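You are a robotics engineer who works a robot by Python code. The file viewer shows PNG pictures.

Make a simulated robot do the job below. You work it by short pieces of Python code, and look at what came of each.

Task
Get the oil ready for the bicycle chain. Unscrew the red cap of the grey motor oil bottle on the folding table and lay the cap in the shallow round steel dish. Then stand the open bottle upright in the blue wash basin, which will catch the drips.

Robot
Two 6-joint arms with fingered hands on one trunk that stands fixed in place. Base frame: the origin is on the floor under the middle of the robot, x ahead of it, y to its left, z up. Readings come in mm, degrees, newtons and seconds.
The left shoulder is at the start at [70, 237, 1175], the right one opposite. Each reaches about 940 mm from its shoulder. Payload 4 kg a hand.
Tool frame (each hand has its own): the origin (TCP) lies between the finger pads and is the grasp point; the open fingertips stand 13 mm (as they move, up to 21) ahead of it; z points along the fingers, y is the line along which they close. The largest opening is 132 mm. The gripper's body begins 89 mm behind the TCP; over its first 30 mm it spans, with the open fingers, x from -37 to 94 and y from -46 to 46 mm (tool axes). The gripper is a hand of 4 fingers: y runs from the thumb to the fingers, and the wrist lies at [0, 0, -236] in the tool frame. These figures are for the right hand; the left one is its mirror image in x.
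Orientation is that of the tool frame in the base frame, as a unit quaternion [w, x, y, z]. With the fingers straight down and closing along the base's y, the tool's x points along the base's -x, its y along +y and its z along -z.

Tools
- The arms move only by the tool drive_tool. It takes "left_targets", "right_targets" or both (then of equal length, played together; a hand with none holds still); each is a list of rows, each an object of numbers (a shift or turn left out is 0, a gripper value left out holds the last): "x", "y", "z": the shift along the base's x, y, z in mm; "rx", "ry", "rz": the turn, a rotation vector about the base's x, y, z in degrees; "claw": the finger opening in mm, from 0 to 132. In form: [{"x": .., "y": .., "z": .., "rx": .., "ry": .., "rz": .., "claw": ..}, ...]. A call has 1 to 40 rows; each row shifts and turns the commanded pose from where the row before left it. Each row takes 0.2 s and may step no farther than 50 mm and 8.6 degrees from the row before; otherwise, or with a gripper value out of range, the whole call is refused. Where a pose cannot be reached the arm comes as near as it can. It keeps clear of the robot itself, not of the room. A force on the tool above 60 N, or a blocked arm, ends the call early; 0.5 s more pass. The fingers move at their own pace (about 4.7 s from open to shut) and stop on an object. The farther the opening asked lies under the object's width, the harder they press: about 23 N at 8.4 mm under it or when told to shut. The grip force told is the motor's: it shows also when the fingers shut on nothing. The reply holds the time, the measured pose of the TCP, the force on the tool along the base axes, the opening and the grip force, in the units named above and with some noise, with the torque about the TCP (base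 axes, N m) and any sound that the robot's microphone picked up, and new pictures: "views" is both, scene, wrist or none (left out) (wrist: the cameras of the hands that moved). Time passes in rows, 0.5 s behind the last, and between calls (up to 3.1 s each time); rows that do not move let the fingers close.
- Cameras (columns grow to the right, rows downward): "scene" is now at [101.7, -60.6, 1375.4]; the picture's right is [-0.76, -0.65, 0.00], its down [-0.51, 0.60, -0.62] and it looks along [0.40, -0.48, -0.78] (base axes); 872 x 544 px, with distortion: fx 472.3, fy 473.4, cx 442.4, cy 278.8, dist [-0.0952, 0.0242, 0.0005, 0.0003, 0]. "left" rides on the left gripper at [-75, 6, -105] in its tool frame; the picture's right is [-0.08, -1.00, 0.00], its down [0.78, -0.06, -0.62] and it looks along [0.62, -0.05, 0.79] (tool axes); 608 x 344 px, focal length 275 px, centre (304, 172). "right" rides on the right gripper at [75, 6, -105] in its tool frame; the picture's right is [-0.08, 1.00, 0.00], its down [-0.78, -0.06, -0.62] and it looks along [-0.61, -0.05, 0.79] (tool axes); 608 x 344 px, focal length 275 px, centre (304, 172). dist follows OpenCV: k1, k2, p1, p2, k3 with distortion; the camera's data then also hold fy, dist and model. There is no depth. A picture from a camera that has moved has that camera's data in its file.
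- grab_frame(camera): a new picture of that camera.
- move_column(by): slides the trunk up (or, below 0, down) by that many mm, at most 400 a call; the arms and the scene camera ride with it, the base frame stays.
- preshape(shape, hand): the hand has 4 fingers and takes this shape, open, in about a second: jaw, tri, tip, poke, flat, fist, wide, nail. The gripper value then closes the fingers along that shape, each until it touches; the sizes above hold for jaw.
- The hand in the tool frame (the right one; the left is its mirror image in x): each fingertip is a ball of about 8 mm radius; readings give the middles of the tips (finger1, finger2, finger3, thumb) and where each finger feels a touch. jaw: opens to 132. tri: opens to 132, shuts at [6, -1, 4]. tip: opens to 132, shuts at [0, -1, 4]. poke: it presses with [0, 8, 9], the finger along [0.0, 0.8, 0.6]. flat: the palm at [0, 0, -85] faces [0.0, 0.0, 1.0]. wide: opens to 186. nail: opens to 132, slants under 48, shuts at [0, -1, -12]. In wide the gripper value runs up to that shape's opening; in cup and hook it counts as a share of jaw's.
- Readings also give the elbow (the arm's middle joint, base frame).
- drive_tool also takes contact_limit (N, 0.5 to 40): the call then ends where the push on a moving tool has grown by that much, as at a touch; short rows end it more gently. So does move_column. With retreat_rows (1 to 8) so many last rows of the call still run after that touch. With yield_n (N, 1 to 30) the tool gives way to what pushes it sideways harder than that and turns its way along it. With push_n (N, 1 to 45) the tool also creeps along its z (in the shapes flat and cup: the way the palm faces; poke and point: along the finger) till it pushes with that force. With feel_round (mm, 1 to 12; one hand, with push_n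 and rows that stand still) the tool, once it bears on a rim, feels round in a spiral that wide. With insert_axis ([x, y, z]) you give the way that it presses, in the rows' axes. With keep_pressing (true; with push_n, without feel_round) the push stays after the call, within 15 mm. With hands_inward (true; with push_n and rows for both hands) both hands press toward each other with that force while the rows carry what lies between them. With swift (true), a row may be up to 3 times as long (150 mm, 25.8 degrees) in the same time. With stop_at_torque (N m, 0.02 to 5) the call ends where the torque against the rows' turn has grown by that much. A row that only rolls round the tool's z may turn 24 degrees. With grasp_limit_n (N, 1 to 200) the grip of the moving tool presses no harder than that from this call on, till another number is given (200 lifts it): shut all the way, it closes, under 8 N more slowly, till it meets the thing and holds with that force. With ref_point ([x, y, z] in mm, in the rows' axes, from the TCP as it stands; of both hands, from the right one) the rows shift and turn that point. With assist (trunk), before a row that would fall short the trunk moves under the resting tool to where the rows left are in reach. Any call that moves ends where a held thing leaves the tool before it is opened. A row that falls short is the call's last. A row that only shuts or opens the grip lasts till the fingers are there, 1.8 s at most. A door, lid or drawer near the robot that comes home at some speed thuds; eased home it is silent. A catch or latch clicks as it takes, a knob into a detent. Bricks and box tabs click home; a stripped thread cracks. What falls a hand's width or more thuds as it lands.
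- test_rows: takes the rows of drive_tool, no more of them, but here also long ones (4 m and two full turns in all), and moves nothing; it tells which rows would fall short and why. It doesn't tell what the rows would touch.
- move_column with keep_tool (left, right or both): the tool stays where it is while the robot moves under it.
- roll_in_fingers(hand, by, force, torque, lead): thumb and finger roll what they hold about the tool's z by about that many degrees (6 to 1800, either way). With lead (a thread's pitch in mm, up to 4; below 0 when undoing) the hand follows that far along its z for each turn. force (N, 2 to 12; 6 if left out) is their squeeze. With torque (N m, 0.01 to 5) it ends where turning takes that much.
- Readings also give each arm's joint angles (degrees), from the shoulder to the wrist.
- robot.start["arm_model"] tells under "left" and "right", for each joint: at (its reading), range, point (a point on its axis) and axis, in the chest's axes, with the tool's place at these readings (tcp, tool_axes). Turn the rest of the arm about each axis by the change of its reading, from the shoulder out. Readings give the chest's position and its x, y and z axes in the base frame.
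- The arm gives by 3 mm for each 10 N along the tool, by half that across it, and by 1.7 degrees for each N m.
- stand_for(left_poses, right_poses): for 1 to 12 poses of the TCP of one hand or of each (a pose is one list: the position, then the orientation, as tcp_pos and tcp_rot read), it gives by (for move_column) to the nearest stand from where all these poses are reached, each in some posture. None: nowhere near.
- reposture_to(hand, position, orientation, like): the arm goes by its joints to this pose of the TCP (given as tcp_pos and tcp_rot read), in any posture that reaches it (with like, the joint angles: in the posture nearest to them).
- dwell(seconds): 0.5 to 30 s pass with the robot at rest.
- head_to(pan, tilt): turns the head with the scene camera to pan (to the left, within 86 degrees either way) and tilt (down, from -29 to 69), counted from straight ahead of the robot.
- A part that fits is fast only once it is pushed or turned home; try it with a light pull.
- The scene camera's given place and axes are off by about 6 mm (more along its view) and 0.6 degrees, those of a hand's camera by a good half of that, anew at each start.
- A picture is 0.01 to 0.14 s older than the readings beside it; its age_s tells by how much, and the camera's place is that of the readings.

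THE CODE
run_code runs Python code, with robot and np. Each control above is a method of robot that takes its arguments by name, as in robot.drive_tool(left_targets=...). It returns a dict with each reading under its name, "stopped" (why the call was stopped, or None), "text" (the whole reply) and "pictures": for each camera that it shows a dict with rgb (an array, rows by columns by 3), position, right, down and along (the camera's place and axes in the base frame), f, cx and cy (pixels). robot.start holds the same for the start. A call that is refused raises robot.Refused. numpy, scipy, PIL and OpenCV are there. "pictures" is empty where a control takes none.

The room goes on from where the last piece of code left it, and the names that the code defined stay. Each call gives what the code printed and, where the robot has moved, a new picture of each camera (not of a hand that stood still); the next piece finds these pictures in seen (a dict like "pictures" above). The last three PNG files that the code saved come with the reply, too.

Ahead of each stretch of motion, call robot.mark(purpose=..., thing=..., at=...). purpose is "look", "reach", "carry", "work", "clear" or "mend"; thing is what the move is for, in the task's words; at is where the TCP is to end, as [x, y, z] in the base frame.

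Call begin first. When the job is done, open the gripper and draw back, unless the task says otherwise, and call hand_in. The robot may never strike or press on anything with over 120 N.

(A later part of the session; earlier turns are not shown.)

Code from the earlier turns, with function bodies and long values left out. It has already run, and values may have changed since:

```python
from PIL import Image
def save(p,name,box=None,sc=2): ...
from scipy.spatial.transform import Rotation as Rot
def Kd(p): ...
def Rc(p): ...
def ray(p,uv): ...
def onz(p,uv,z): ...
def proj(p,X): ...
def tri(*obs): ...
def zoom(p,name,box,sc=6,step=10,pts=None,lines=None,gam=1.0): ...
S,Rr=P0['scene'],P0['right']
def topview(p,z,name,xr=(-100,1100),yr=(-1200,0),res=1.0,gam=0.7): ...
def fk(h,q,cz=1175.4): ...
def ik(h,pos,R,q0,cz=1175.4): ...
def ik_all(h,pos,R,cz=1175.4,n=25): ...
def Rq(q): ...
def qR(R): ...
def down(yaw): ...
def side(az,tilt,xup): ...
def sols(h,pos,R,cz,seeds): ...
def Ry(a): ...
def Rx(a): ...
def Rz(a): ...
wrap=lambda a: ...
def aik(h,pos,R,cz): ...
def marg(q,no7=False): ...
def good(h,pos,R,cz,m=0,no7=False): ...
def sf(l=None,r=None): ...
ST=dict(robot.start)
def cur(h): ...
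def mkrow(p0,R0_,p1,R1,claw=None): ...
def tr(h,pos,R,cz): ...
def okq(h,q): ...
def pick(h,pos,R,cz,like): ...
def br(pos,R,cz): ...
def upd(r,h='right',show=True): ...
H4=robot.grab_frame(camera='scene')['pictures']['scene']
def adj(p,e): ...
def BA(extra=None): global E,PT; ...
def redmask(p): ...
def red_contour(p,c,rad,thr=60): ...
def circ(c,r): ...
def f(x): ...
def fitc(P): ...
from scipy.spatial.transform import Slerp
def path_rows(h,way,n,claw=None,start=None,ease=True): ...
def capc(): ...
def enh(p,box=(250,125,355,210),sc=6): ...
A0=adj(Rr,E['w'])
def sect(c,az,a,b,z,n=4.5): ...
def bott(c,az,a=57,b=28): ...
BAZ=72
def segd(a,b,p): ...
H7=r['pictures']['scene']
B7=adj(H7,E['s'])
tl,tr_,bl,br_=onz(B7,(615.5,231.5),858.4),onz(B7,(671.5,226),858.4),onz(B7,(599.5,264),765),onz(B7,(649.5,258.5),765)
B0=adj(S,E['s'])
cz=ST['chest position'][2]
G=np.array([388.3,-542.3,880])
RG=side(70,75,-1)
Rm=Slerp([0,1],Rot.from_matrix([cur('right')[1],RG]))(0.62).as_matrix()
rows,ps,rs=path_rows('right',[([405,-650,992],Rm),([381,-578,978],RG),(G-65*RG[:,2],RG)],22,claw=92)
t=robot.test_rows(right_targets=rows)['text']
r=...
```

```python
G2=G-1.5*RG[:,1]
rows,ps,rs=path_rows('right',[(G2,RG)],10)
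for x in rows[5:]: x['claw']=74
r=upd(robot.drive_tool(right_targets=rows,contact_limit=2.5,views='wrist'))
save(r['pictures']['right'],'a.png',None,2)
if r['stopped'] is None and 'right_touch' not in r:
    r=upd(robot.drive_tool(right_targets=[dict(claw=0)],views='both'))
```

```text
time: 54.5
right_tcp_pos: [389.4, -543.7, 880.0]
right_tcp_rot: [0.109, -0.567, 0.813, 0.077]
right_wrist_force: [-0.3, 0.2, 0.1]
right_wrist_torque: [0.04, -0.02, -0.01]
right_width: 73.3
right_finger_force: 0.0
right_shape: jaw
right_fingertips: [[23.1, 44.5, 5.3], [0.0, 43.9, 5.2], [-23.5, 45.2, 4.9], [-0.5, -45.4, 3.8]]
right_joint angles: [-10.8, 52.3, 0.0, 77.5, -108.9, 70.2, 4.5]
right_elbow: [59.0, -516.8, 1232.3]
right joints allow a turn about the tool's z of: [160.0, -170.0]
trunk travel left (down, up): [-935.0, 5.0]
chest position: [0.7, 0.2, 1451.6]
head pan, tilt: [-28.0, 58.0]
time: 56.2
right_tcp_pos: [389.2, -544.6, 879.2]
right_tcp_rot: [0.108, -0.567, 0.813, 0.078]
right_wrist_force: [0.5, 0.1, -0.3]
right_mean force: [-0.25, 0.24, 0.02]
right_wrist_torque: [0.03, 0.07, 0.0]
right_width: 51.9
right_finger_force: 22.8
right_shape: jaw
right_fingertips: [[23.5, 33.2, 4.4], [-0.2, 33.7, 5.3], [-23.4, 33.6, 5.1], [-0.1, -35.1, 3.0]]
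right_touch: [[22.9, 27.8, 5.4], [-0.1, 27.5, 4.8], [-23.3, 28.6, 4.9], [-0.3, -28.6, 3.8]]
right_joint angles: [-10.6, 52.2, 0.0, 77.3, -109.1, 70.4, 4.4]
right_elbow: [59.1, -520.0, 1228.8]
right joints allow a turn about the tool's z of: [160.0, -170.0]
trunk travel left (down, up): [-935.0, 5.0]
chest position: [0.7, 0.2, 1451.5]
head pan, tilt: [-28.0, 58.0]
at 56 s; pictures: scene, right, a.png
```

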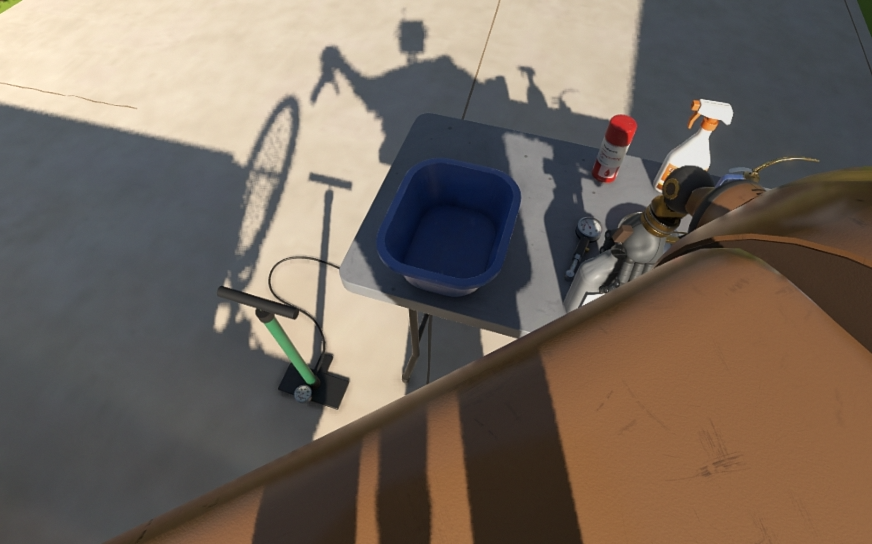

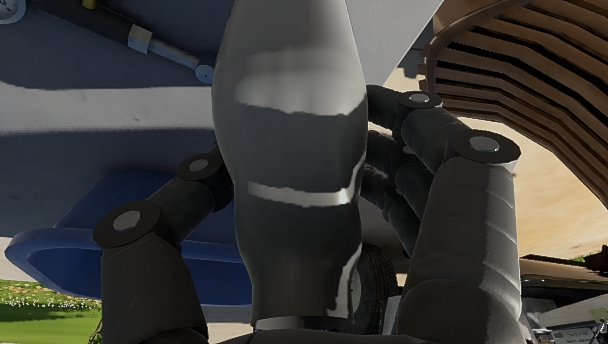

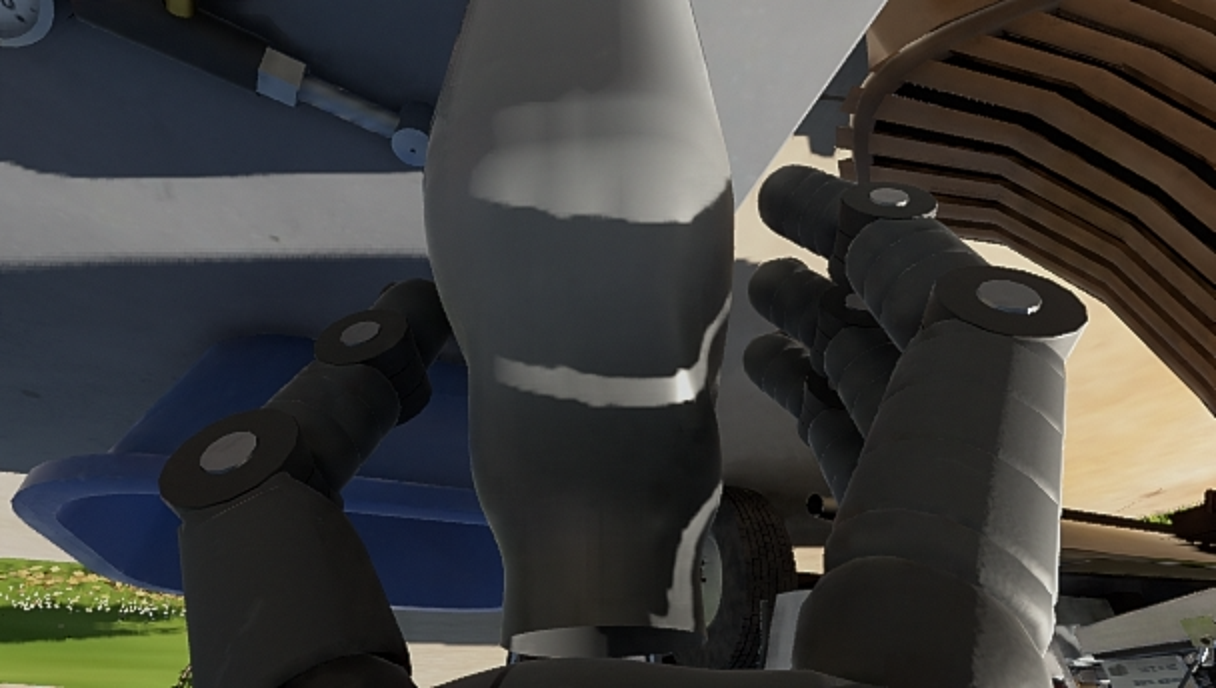

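```python
robot.mark(purpose="carry",thing="open motor oil bottle to the blue wash basin",at=[660,-348,884])
r=upd(robot.drive_tool(right_targets=[dict(z=v) for v in (2,4,6,8,8,7,5)],views='wrist'))
```

```text
time: 58.1
right_tcp_pos: [388.5, -544.2, 918.5]
right_tcp_rot: [0.108, -0.567, 0.813, 0.078]
right_wrist_force: [-0.2, 0.3, -7.2]
right_wrist_torque: [0.02, 0.02, -0.03]
right_width: 51.4
right_finger_force: 23.1
right_shape: jaw
right_fingertips: [[23.5, 33.2, 4.4], [-0.2, 33.7, 5.3], [-23.1, 33.9, 5.4], [-0.1, -36.1, 2.6]]
right_touch: [[22.7, 28.0, 4.7], [0.2, 27.3, 4.6], [-23.0, 28.5, 5.0], [0.6, -28.0, 2.5]]
right_joint angles: [-15.1, 59.4, 0.0, 84.0, -103.1, 69.0, 9.4]
right_elbow: [55.9, -545.2, 1268.3]
right joints allow a turn about the tool's z of: [160.0, -180.0]
trunk travel left (down, up): [-935.0, 5.0]
chest position: [-0.2, -0.5, 1452.7]
head pan, tilt: [-28.0, 58.0]
at 58 s; pictures: scene, right
```

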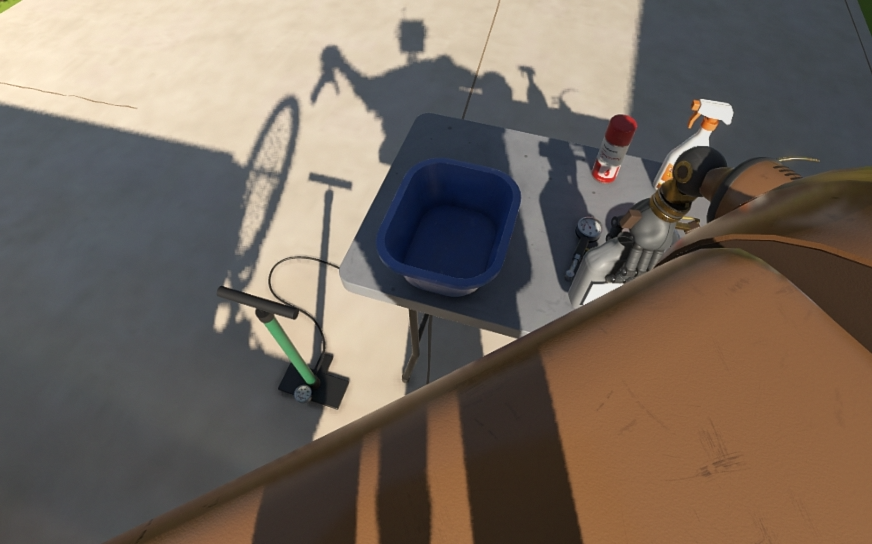

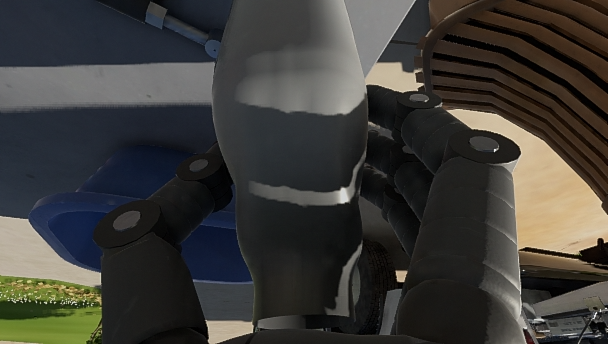

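```python
p,R=cur('right')
way=[([408,-522,980],R),([455,-480,1035],R),([560,-412,1043],R),([640,-360,1025],R),([660,-348,975],R),([660,-348,910],R)]
rows,ps,rs=path_rows('right',way,26)
for pp in ps: print(pp,round(((pp[0]-663)+(pp[1]+345))/2**.5),round(pp[2]-139-866),br(pp,R,cz).round().tolist())
t=robot.test_rows(right_targets=rows+[dict(z=-35)])['text'];print(t)
if t.startswith('every row'):
    r=upd(robot.drive_tool(right_targets=rows,views='both'))
```

```text
[ 388.5 -544.2  918.5] -335 -86 [-15.0, 59.0, 0.0, 84.0, -103.0, 69.0, 9.0]
[ 389.9 -542.1  926.6] -332 -78 [-16.0, 61.0, 0.0, 85.0, -102.0, 69.0, 10.0]
[ 392.3 -539.1  937. ] -329 -68 [-16.0, 62.0, 0.0, 87.0, -101.0, 69.0, 12.0]
[ 395.8 -535.1  949.3] -323 -56 [-17.0, 64.0, 0.0, 89.0, -100.0, 68.0, 14.0]
[ 400.5 -529.9  962.8] -316 -42 [-17.0, 66.0, 0.0, 91.0, -99.0, 69.0, 16.0]
[ 406.6 -523.5  977. ] -308 -28 [-17.0, 67.0, 0.0, 92.0, -98.0, 69.0, 18.0]
[ 414.4 -515.5  992.3] -296 -13 [-16.0, 68.0, 0.0, 94.0, -98.0, 71.0, 20.0]
[ 425.  -505.5 1009.4] -282 4 [-13.0, 68.0, 0.0, 96.0, -99.0, 73.0, 22.0]
[ 438.1 -493.9 1025.1] -264 20 [-9.0, 66.0, 0.0, 97.0, -101.0, 78.0, 25.0]
[ 452.9 -481.6 1034.5] -245 30 [-4.0, 61.0, 0.0, 97.0, -105.0, 83.0, 26.0]
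[ 469.9 -469.1 1037.4] -224 32 [2.0, 56.0, 0.0, 96.0, -110.0, 89.0, 26.0]
[ 489.8 -455.8 1039.6] -201 35 [7.0, 50.0, 0.0, 95.0, -115.0, 94.0, 26.0]
[ 511.6 -442.2 1041.4] -176 36 [12.0, 45.0, 0.0, 92.0, -120.0, 98.0, 25.0]
[ 534.1 -428.3 1042.5] -150 38 [17.0, 40.0, 0.0, 90.0, -126.0, 101.0, 23.0]
[ 556.  -414.6 1043. ] -125 38 [21.0, 35.0, 0.0, 87.0, -130.0, 103.0, 22.0]
[ 577.8 -400.4 1042.1] -99 37 [25.0, 31.0, 0.0, 83.0, -135.0, 104.0, 21.0]
[ 600.6 -385.4 1038.7] -73 34 [29.0, 27.0, 0.0, 79.0, -140.0, 104.0, 19.0]
[ 621.3 -371.9 1033.4] -49 28 [32.0, 24.0, 0.0, 74.0, -144.0, 103.0, 18.0]
[ 637.  -361.8 1026.8] -30 22 [34.0, 21.0, 0.0, 70.0, -146.0, 102.0, 16.0]
[ 648.1 -355.1 1015.1] -18 10 [36.0, 20.0, 0.0, 66.0, -148.0, 99.0, 15.0]
[ 656.8 -349.9  994.4] -8 -11 [37.0, 18.0, 0.0, 61.0, -150.0, 96.0, 13.0]
[ 660.  -348.   974.4] -4 -31 [37.0, 17.0, 0.0, 57.0, -151.0, 93.0, 12.0]
[ 660.  -348.   957.8] -4 -47 [37.0, 17.0, 0.0, 54.0, -151.0, 90.0, 11.0]
[ 660.  -348.   942.6] -4 -62 [38.0, 17.0, 0.0, 51.0, -152.0, 88.0, 10.0]
[ 660.  -348.   929.4] -4 -76 [38.0, 16.0, 0.0, 49.0, -152.0, 86.0, 9.0]
[ 660.  -348.   918.4] -4 -87 [38.0, 16.0, 0.0, 46.0, -152.0, 84.0, 8.0]
[ 660. -348.  910.] -4 -95 [39.0, 16.0, 0.0, 44.0, -152.0, 82.0, 7.0]
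every row is in reach
right fingertips at the last pose, as now bent (base frame): [[623.0, -356.0, 865.0], [629.0, -335.0, 871.0], [637.0, -314.0, 876.0], [695.0, -359.0, 872.0]]
time: 64.4
right_tcp_pos: [660.9, -348.2, 911.6]
right_tcp_rot: [0.109, -0.567, 0.813, 0.077]
right_wrist_force: [0.8, -0.6, -7.9]
right_wrist_torque: [0.01, 0.0, 0.02]
right_width: 51.3
right_finger_force: 22.6
right_shape: jaw
right_fingertips: [[23.5, 33.2, 4.4], [-0.2, 33.7, 5.3], [-23.1, 32.8, 5.8], [-0.1, -36.1, 2.6]]
right_touch: [[23.3, 28.3, 5.2], [-0.4, 27.7, 4.5], [-22.6, 27.9, 4.2], [-0.1, -28.8, 2.2]]
right_joint angles: [38.7, 15.8, 0.0, 44.7, -152.4, 82.6, 7.1]
right_elbow: [308.9, -335.8, 1201.5]
right joints allow a turn about the tool's z of: [160.0, -180.0]
trunk travel left (down, up): [-935.0, 5.0]
chest position: [3.0, -1.1, 1452.0]
head pan, tilt: [-28.0, 58.0]
at 64 s; pictures: scene, right
```

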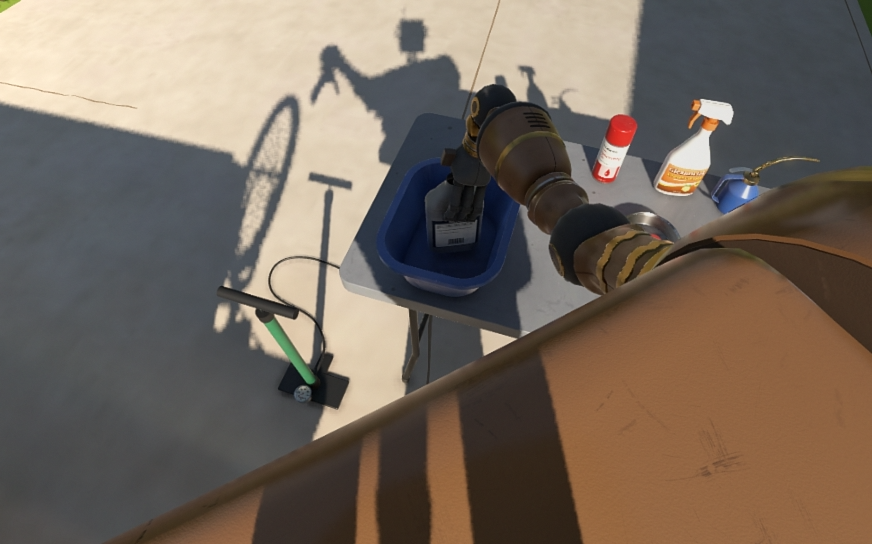

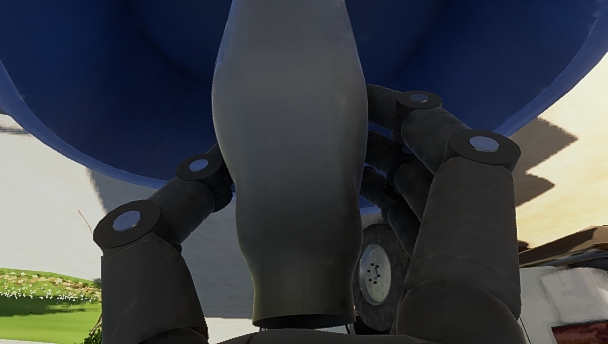

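```python
r=upd(robot.drive_tool(right_targets=[dict(z=-4.5)]*4+[dict(z=-2)]*11,contact_limit=7,views='both'))
```

```text
time: 67.3
right_tcp_pos: [659.8, -347.3, 882.8]
right_tcp_rot: [0.109, -0.567, 0.812, 0.079]
right_wrist_force: [-0.1, 0.6, -4.0]
right_wrist_torque: [0.02, 0.03, 0.04]
right_width: 50.9
right_finger_force: 22.8
right_shape: jaw
right_fingertips: [[23.5, 33.2, 4.4], [-0.2, 33.7, 5.3], [-22.3, 32.6, 4.7], [-0.1, -36.1, 2.6]]
right_touch: [[23.7, 26.8, 5.1], [0.4, 28.3, 4.5], [-23.1, 27.7, 5.0], [-0.5, -29.4, 3.1]]
right_joint angles: [40.8, 15.1, 0.0, 36.4, -152.7, 77.1, 4.3]
right_elbow: [320.9, -332.2, 1211.2]
right joints allow a turn about the tool's z of: [160.0, -170.0]
trunk travel left (down, up): [-935.0, 5.0]
chest position: [1.1, -0.9, 1451.4]
head pan, tilt: [-28.0, 58.0]
stopped in row 12 (right hand): the force on the tool changed by as much as was asked; the commanded pose now lies on the row's line, as far along as the tool got
at 67 s; pictures: scene, right
```

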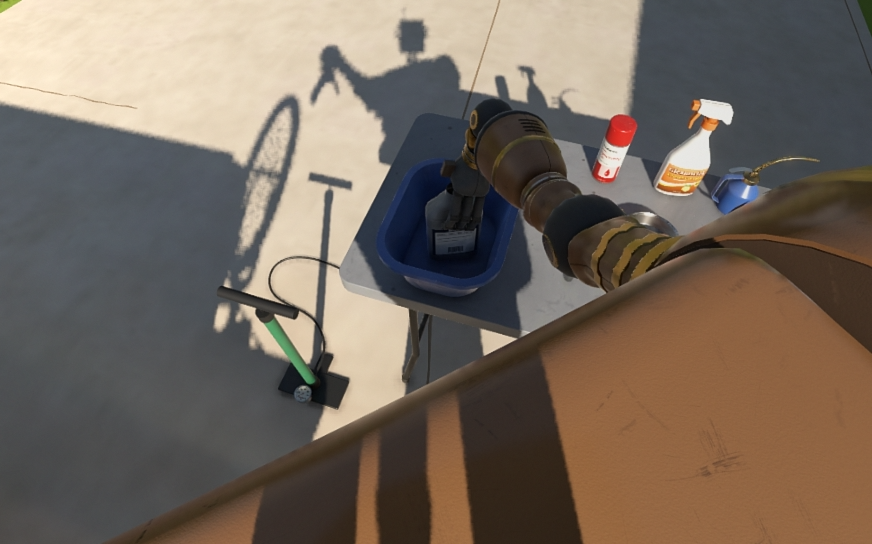

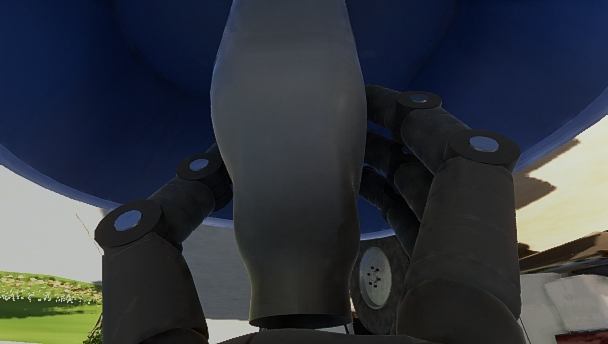

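```python
r=upd(robot.drive_tool(right_targets=[dict(z=-2.5)]))
if ST['right_wrist_force'][2]>-2.5:
    robot.mark(purpose="clear",thing="open motor oil bottle in the blue wash basin",at=[520,-520,1050])
    r=upd(robot.drive_tool(right_targets=[dict(claw=90)],views='both'))
```

```text
time: 67.7
right_tcp_pos: [660.1, -347.4, 882.7]
right_tcp_rot: [0.109, -0.567, 0.812, 0.079]
right_wrist_force: [-2.4, -0.4, -1.3]
right_wrist_torque: [0.09, 0.06, 0.01]
right_width: 50.9
right_finger_force: 23.4
right_shape: jaw
right_fingertips: [[23.5, 33.2, 4.4], [-0.2, 33.7, 5.3], [-22.3, 32.6, 4.7], [-0.1, -36.1, 2.6]]
right_touch: [[22.9, 27.1, 5.5], [-0.3, 28.6, 5.8], [-22.8, 28.4, 5.1], [0.1, -29.1, 3.7]]
right_joint angles: [40.9, 15.1, 0.0, 36.1, -152.7, 76.9, 4.3]
right_elbow: [322.9, -332.6, 1212.2]
right joints allow a turn about the tool's z of: [160.0, -170.0]
trunk travel left (down, up): [-935.0, 5.0]
chest position: [1.0, -0.8, 1451.5]
head pan, tilt: [-28.0, 58.0]
time: 70.5
right_tcp_pos: [660.5, -348.1, 883.1]
right_tcp_rot: [0.109, -0.567, 0.813, 0.077]
right_wrist_force: [-0.3, -0.2, -0.5]
right_mean force: [-0.17, -0.11, -0.86]
right_wrist_torque: [0.0, 0.0, -0.02]
right_width: 88.5
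right_finger_force: 0.0
right_shape: jaw
right_fingertips: [[22.4, 52.9, 5.4], [0.4, 53.2, 5.8], [-23.7, 52.1, 6.1], [0.0, -53.9, 3.9]]
right_joint angles: [41.0, 15.1, 0.0, 35.9, -152.8, 76.6, 4.2]
right_elbow: [322.9, -332.6, 1212.2]
right joints allow a turn about the tool's z of: [160.0, -170.0]
trunk travel left (down, up): [-935.0, 5.0]
chest position: [0.6, -0.5, 1451.5]
head pan, tilt: [-28.0, 58.0]
at 71 s; pictures: scene, right
```

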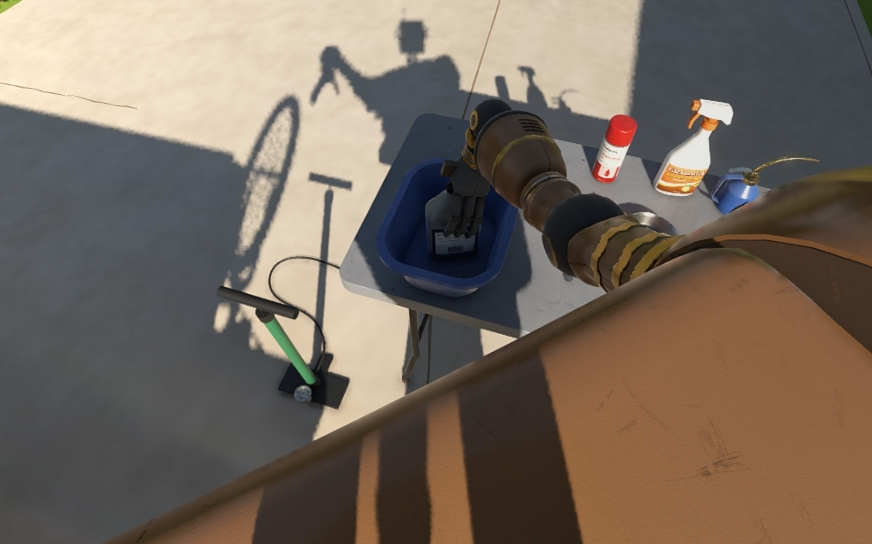

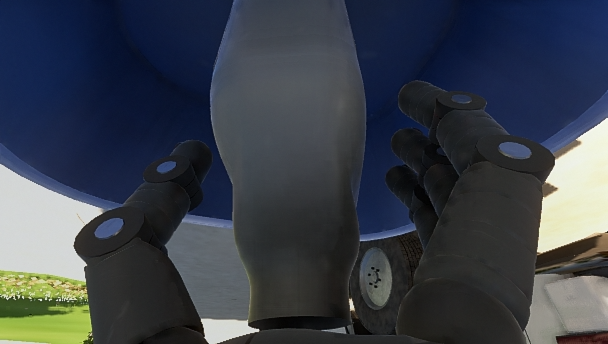

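```python
p,R=cur('right')
way=[(p-55*R[:,2],R),(p-110*R[:,2],R),([620,-420,1035],R),([565,-470,1055],R)]
rows,ps,rs=path_rows('right',way,14)
print(np.round((ps-p)@R)[:8])
t=robot.test_rows(right_targets=rows)['text'];print(t)
if t.startswith('every row'):
    robot.mark(purpose="clear",thing="open motor oil bottle in the blue wash basin",at=[565,-470,1055])
    r=upd(robot.drive_tool(right_targets=rows,views='both'))
    F_=adj(r['pictures']['scene'],E['s'])
    zoom(F_,'a.png',(360,130,540,310),6,20,lines=[l+[0,0,3.5] for l in bott([660,-347],70)],gam=0.6)
    Image.fromarray(np.vstack([H4['rgb'][80:340,330:850],r['pictures']['scene']['rgb'][80:340,330:850]])).resize((1300,1300),Image.BICUBIC).save('b.png')
```

```text
[[   0.    0.    0.]
 [  -0.    0.   -9.]
 [   0.   -0.  -22.]
 [   0.   -0.  -39.]
 [  -0.   -0.  -59.]
 [  -1.   -0.  -82.]
 [  -1.   -0. -105.]
 [   6.    1. -127.]]
every row is in reach
right fingertips at the last pose, as now bent (base frame): [[509.0, -471.0, 1040.0], [516.0, -450.0, 1046.0], [525.0, -429.0, 1053.0], [617.0, -487.0, 1048.0]]
time: 73.7
right_tcp_pos: [564.7, -470.6, 1052.0]
right_tcp_rot: [0.109, -0.567, 0.813, 0.077]
right_wrist_force: [0.1, -0.5, 0.6]
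right_wrist_torque: [0.04, -0.01, -0.02]
right_width: 88.5
right_finger_force: 0.0
right_shape: jaw
right_fingertips: [[22.4, 52.9, 5.4], [0.4, 53.2, 5.8], [-23.7, 52.1, 6.1], [0.0, -53.9, 3.9]]
right_joint angles: [24.5, 39.6, 0.0, 78.4, -127.7, 101.7, 16.0]
right_elbow: [213.5, -466.3, 1215.2]
right joints allow a turn about the tool's z of: [150.0, -180.0]
trunk travel left (down, up): [-935.0, 5.0]
chest position: [0.7, 0.6, 1452.5]
head pan, tilt: [-28.0, 58.0]
at 74 s; pictures: scene, right, a.png, b.png
```

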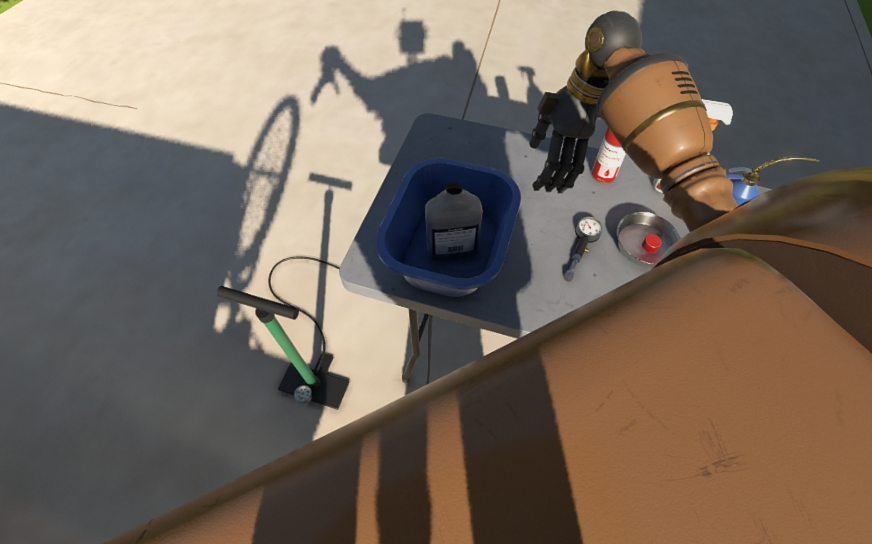

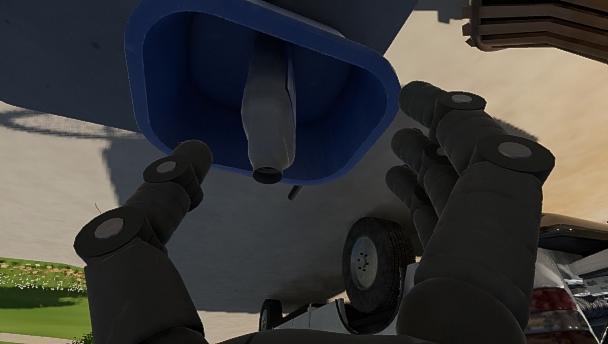

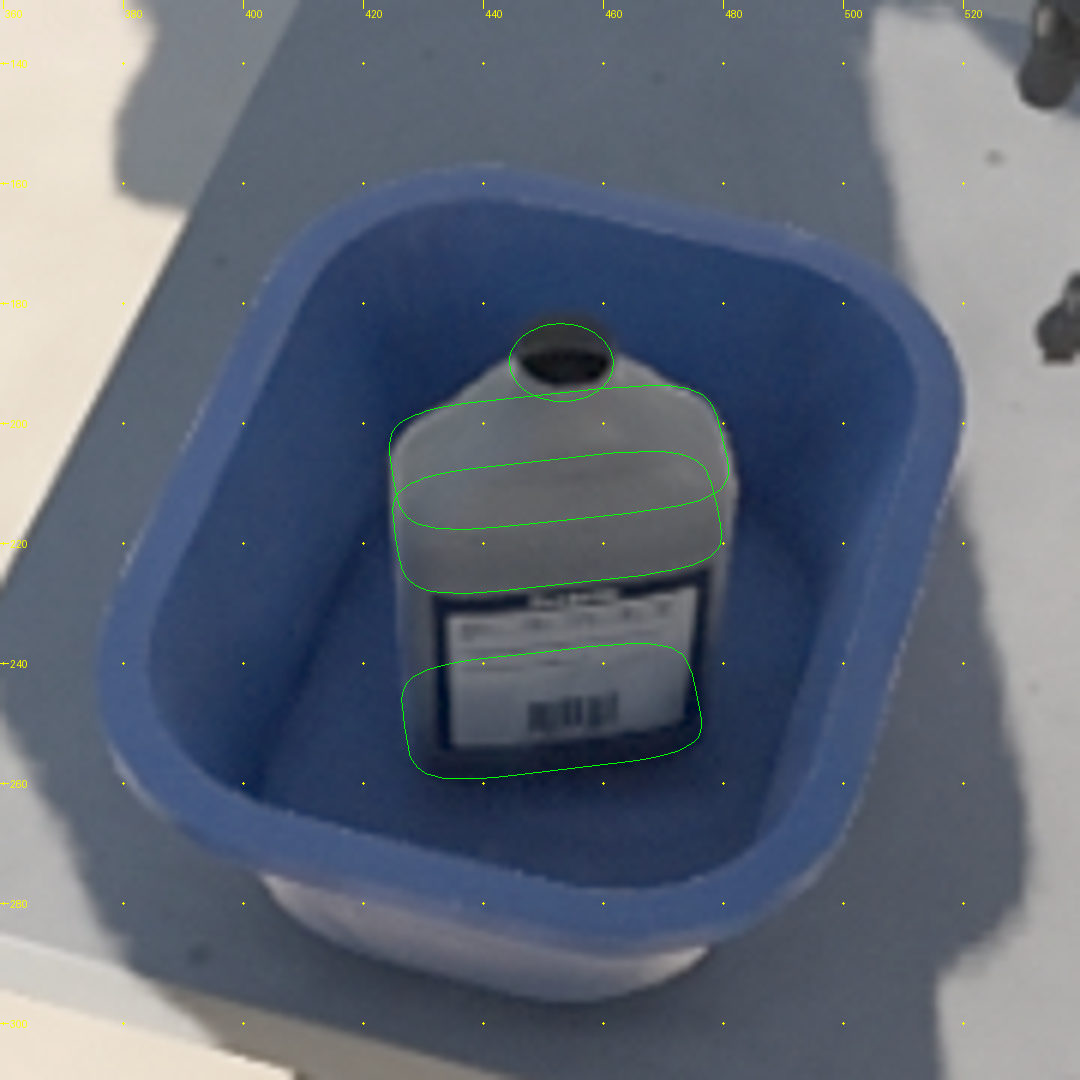

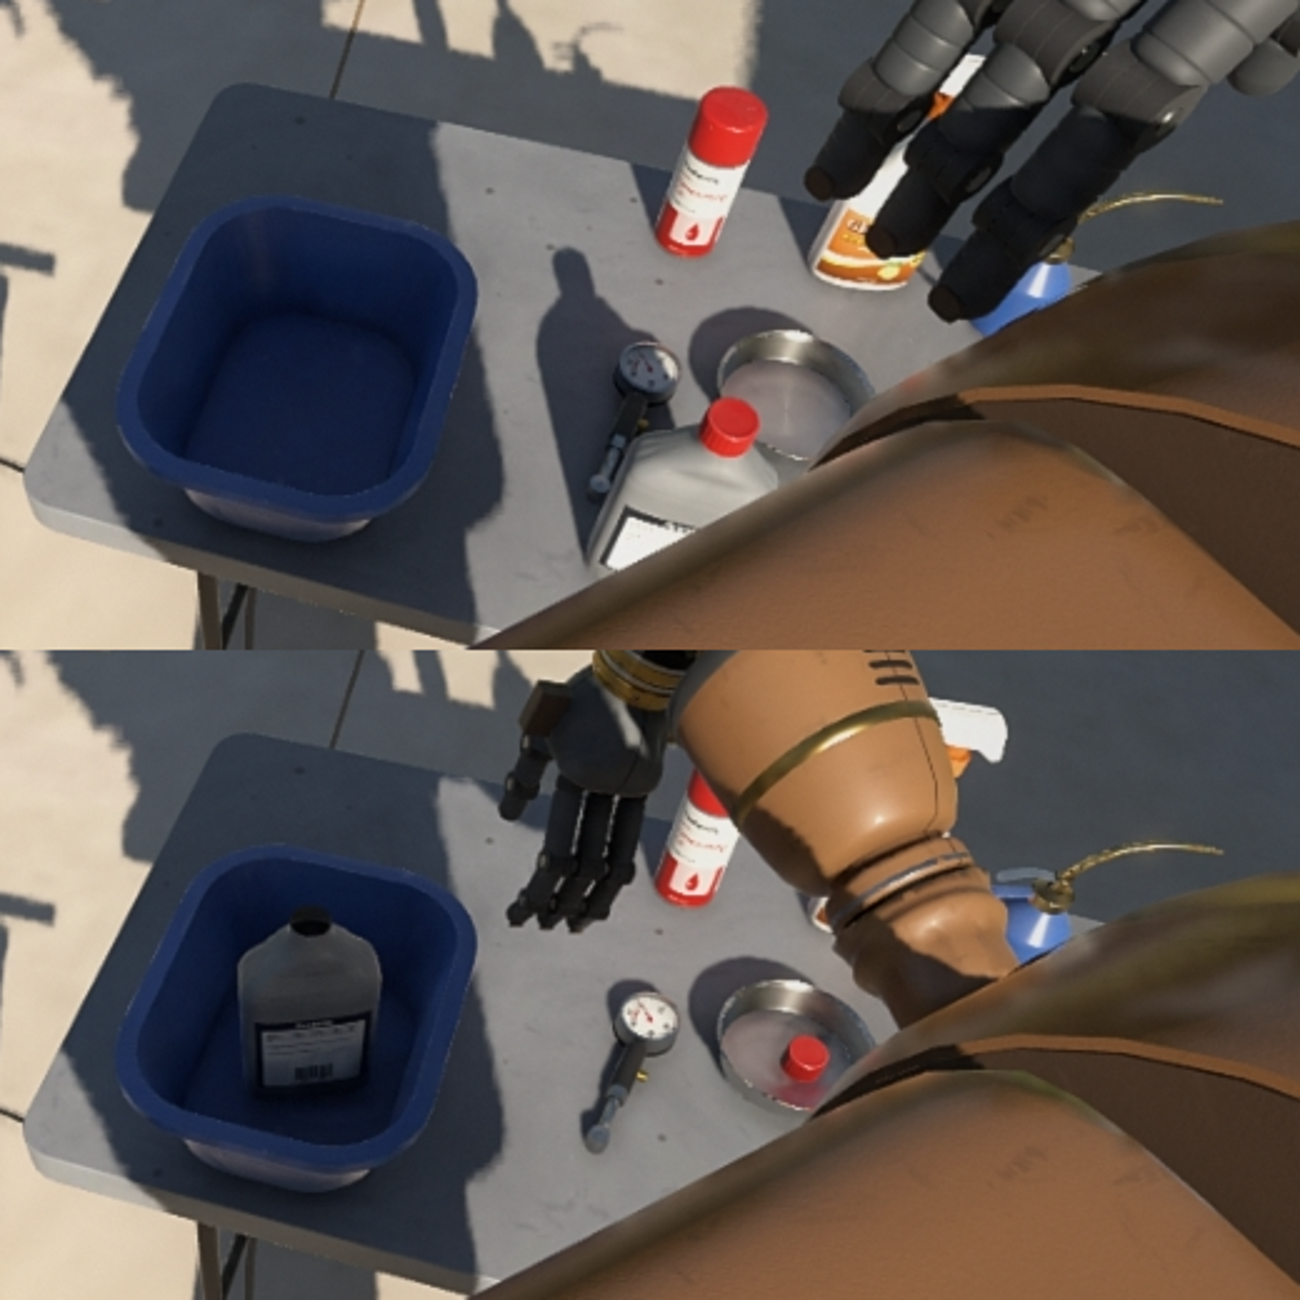

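Request:
hand_in()

```text
Handed in.
```

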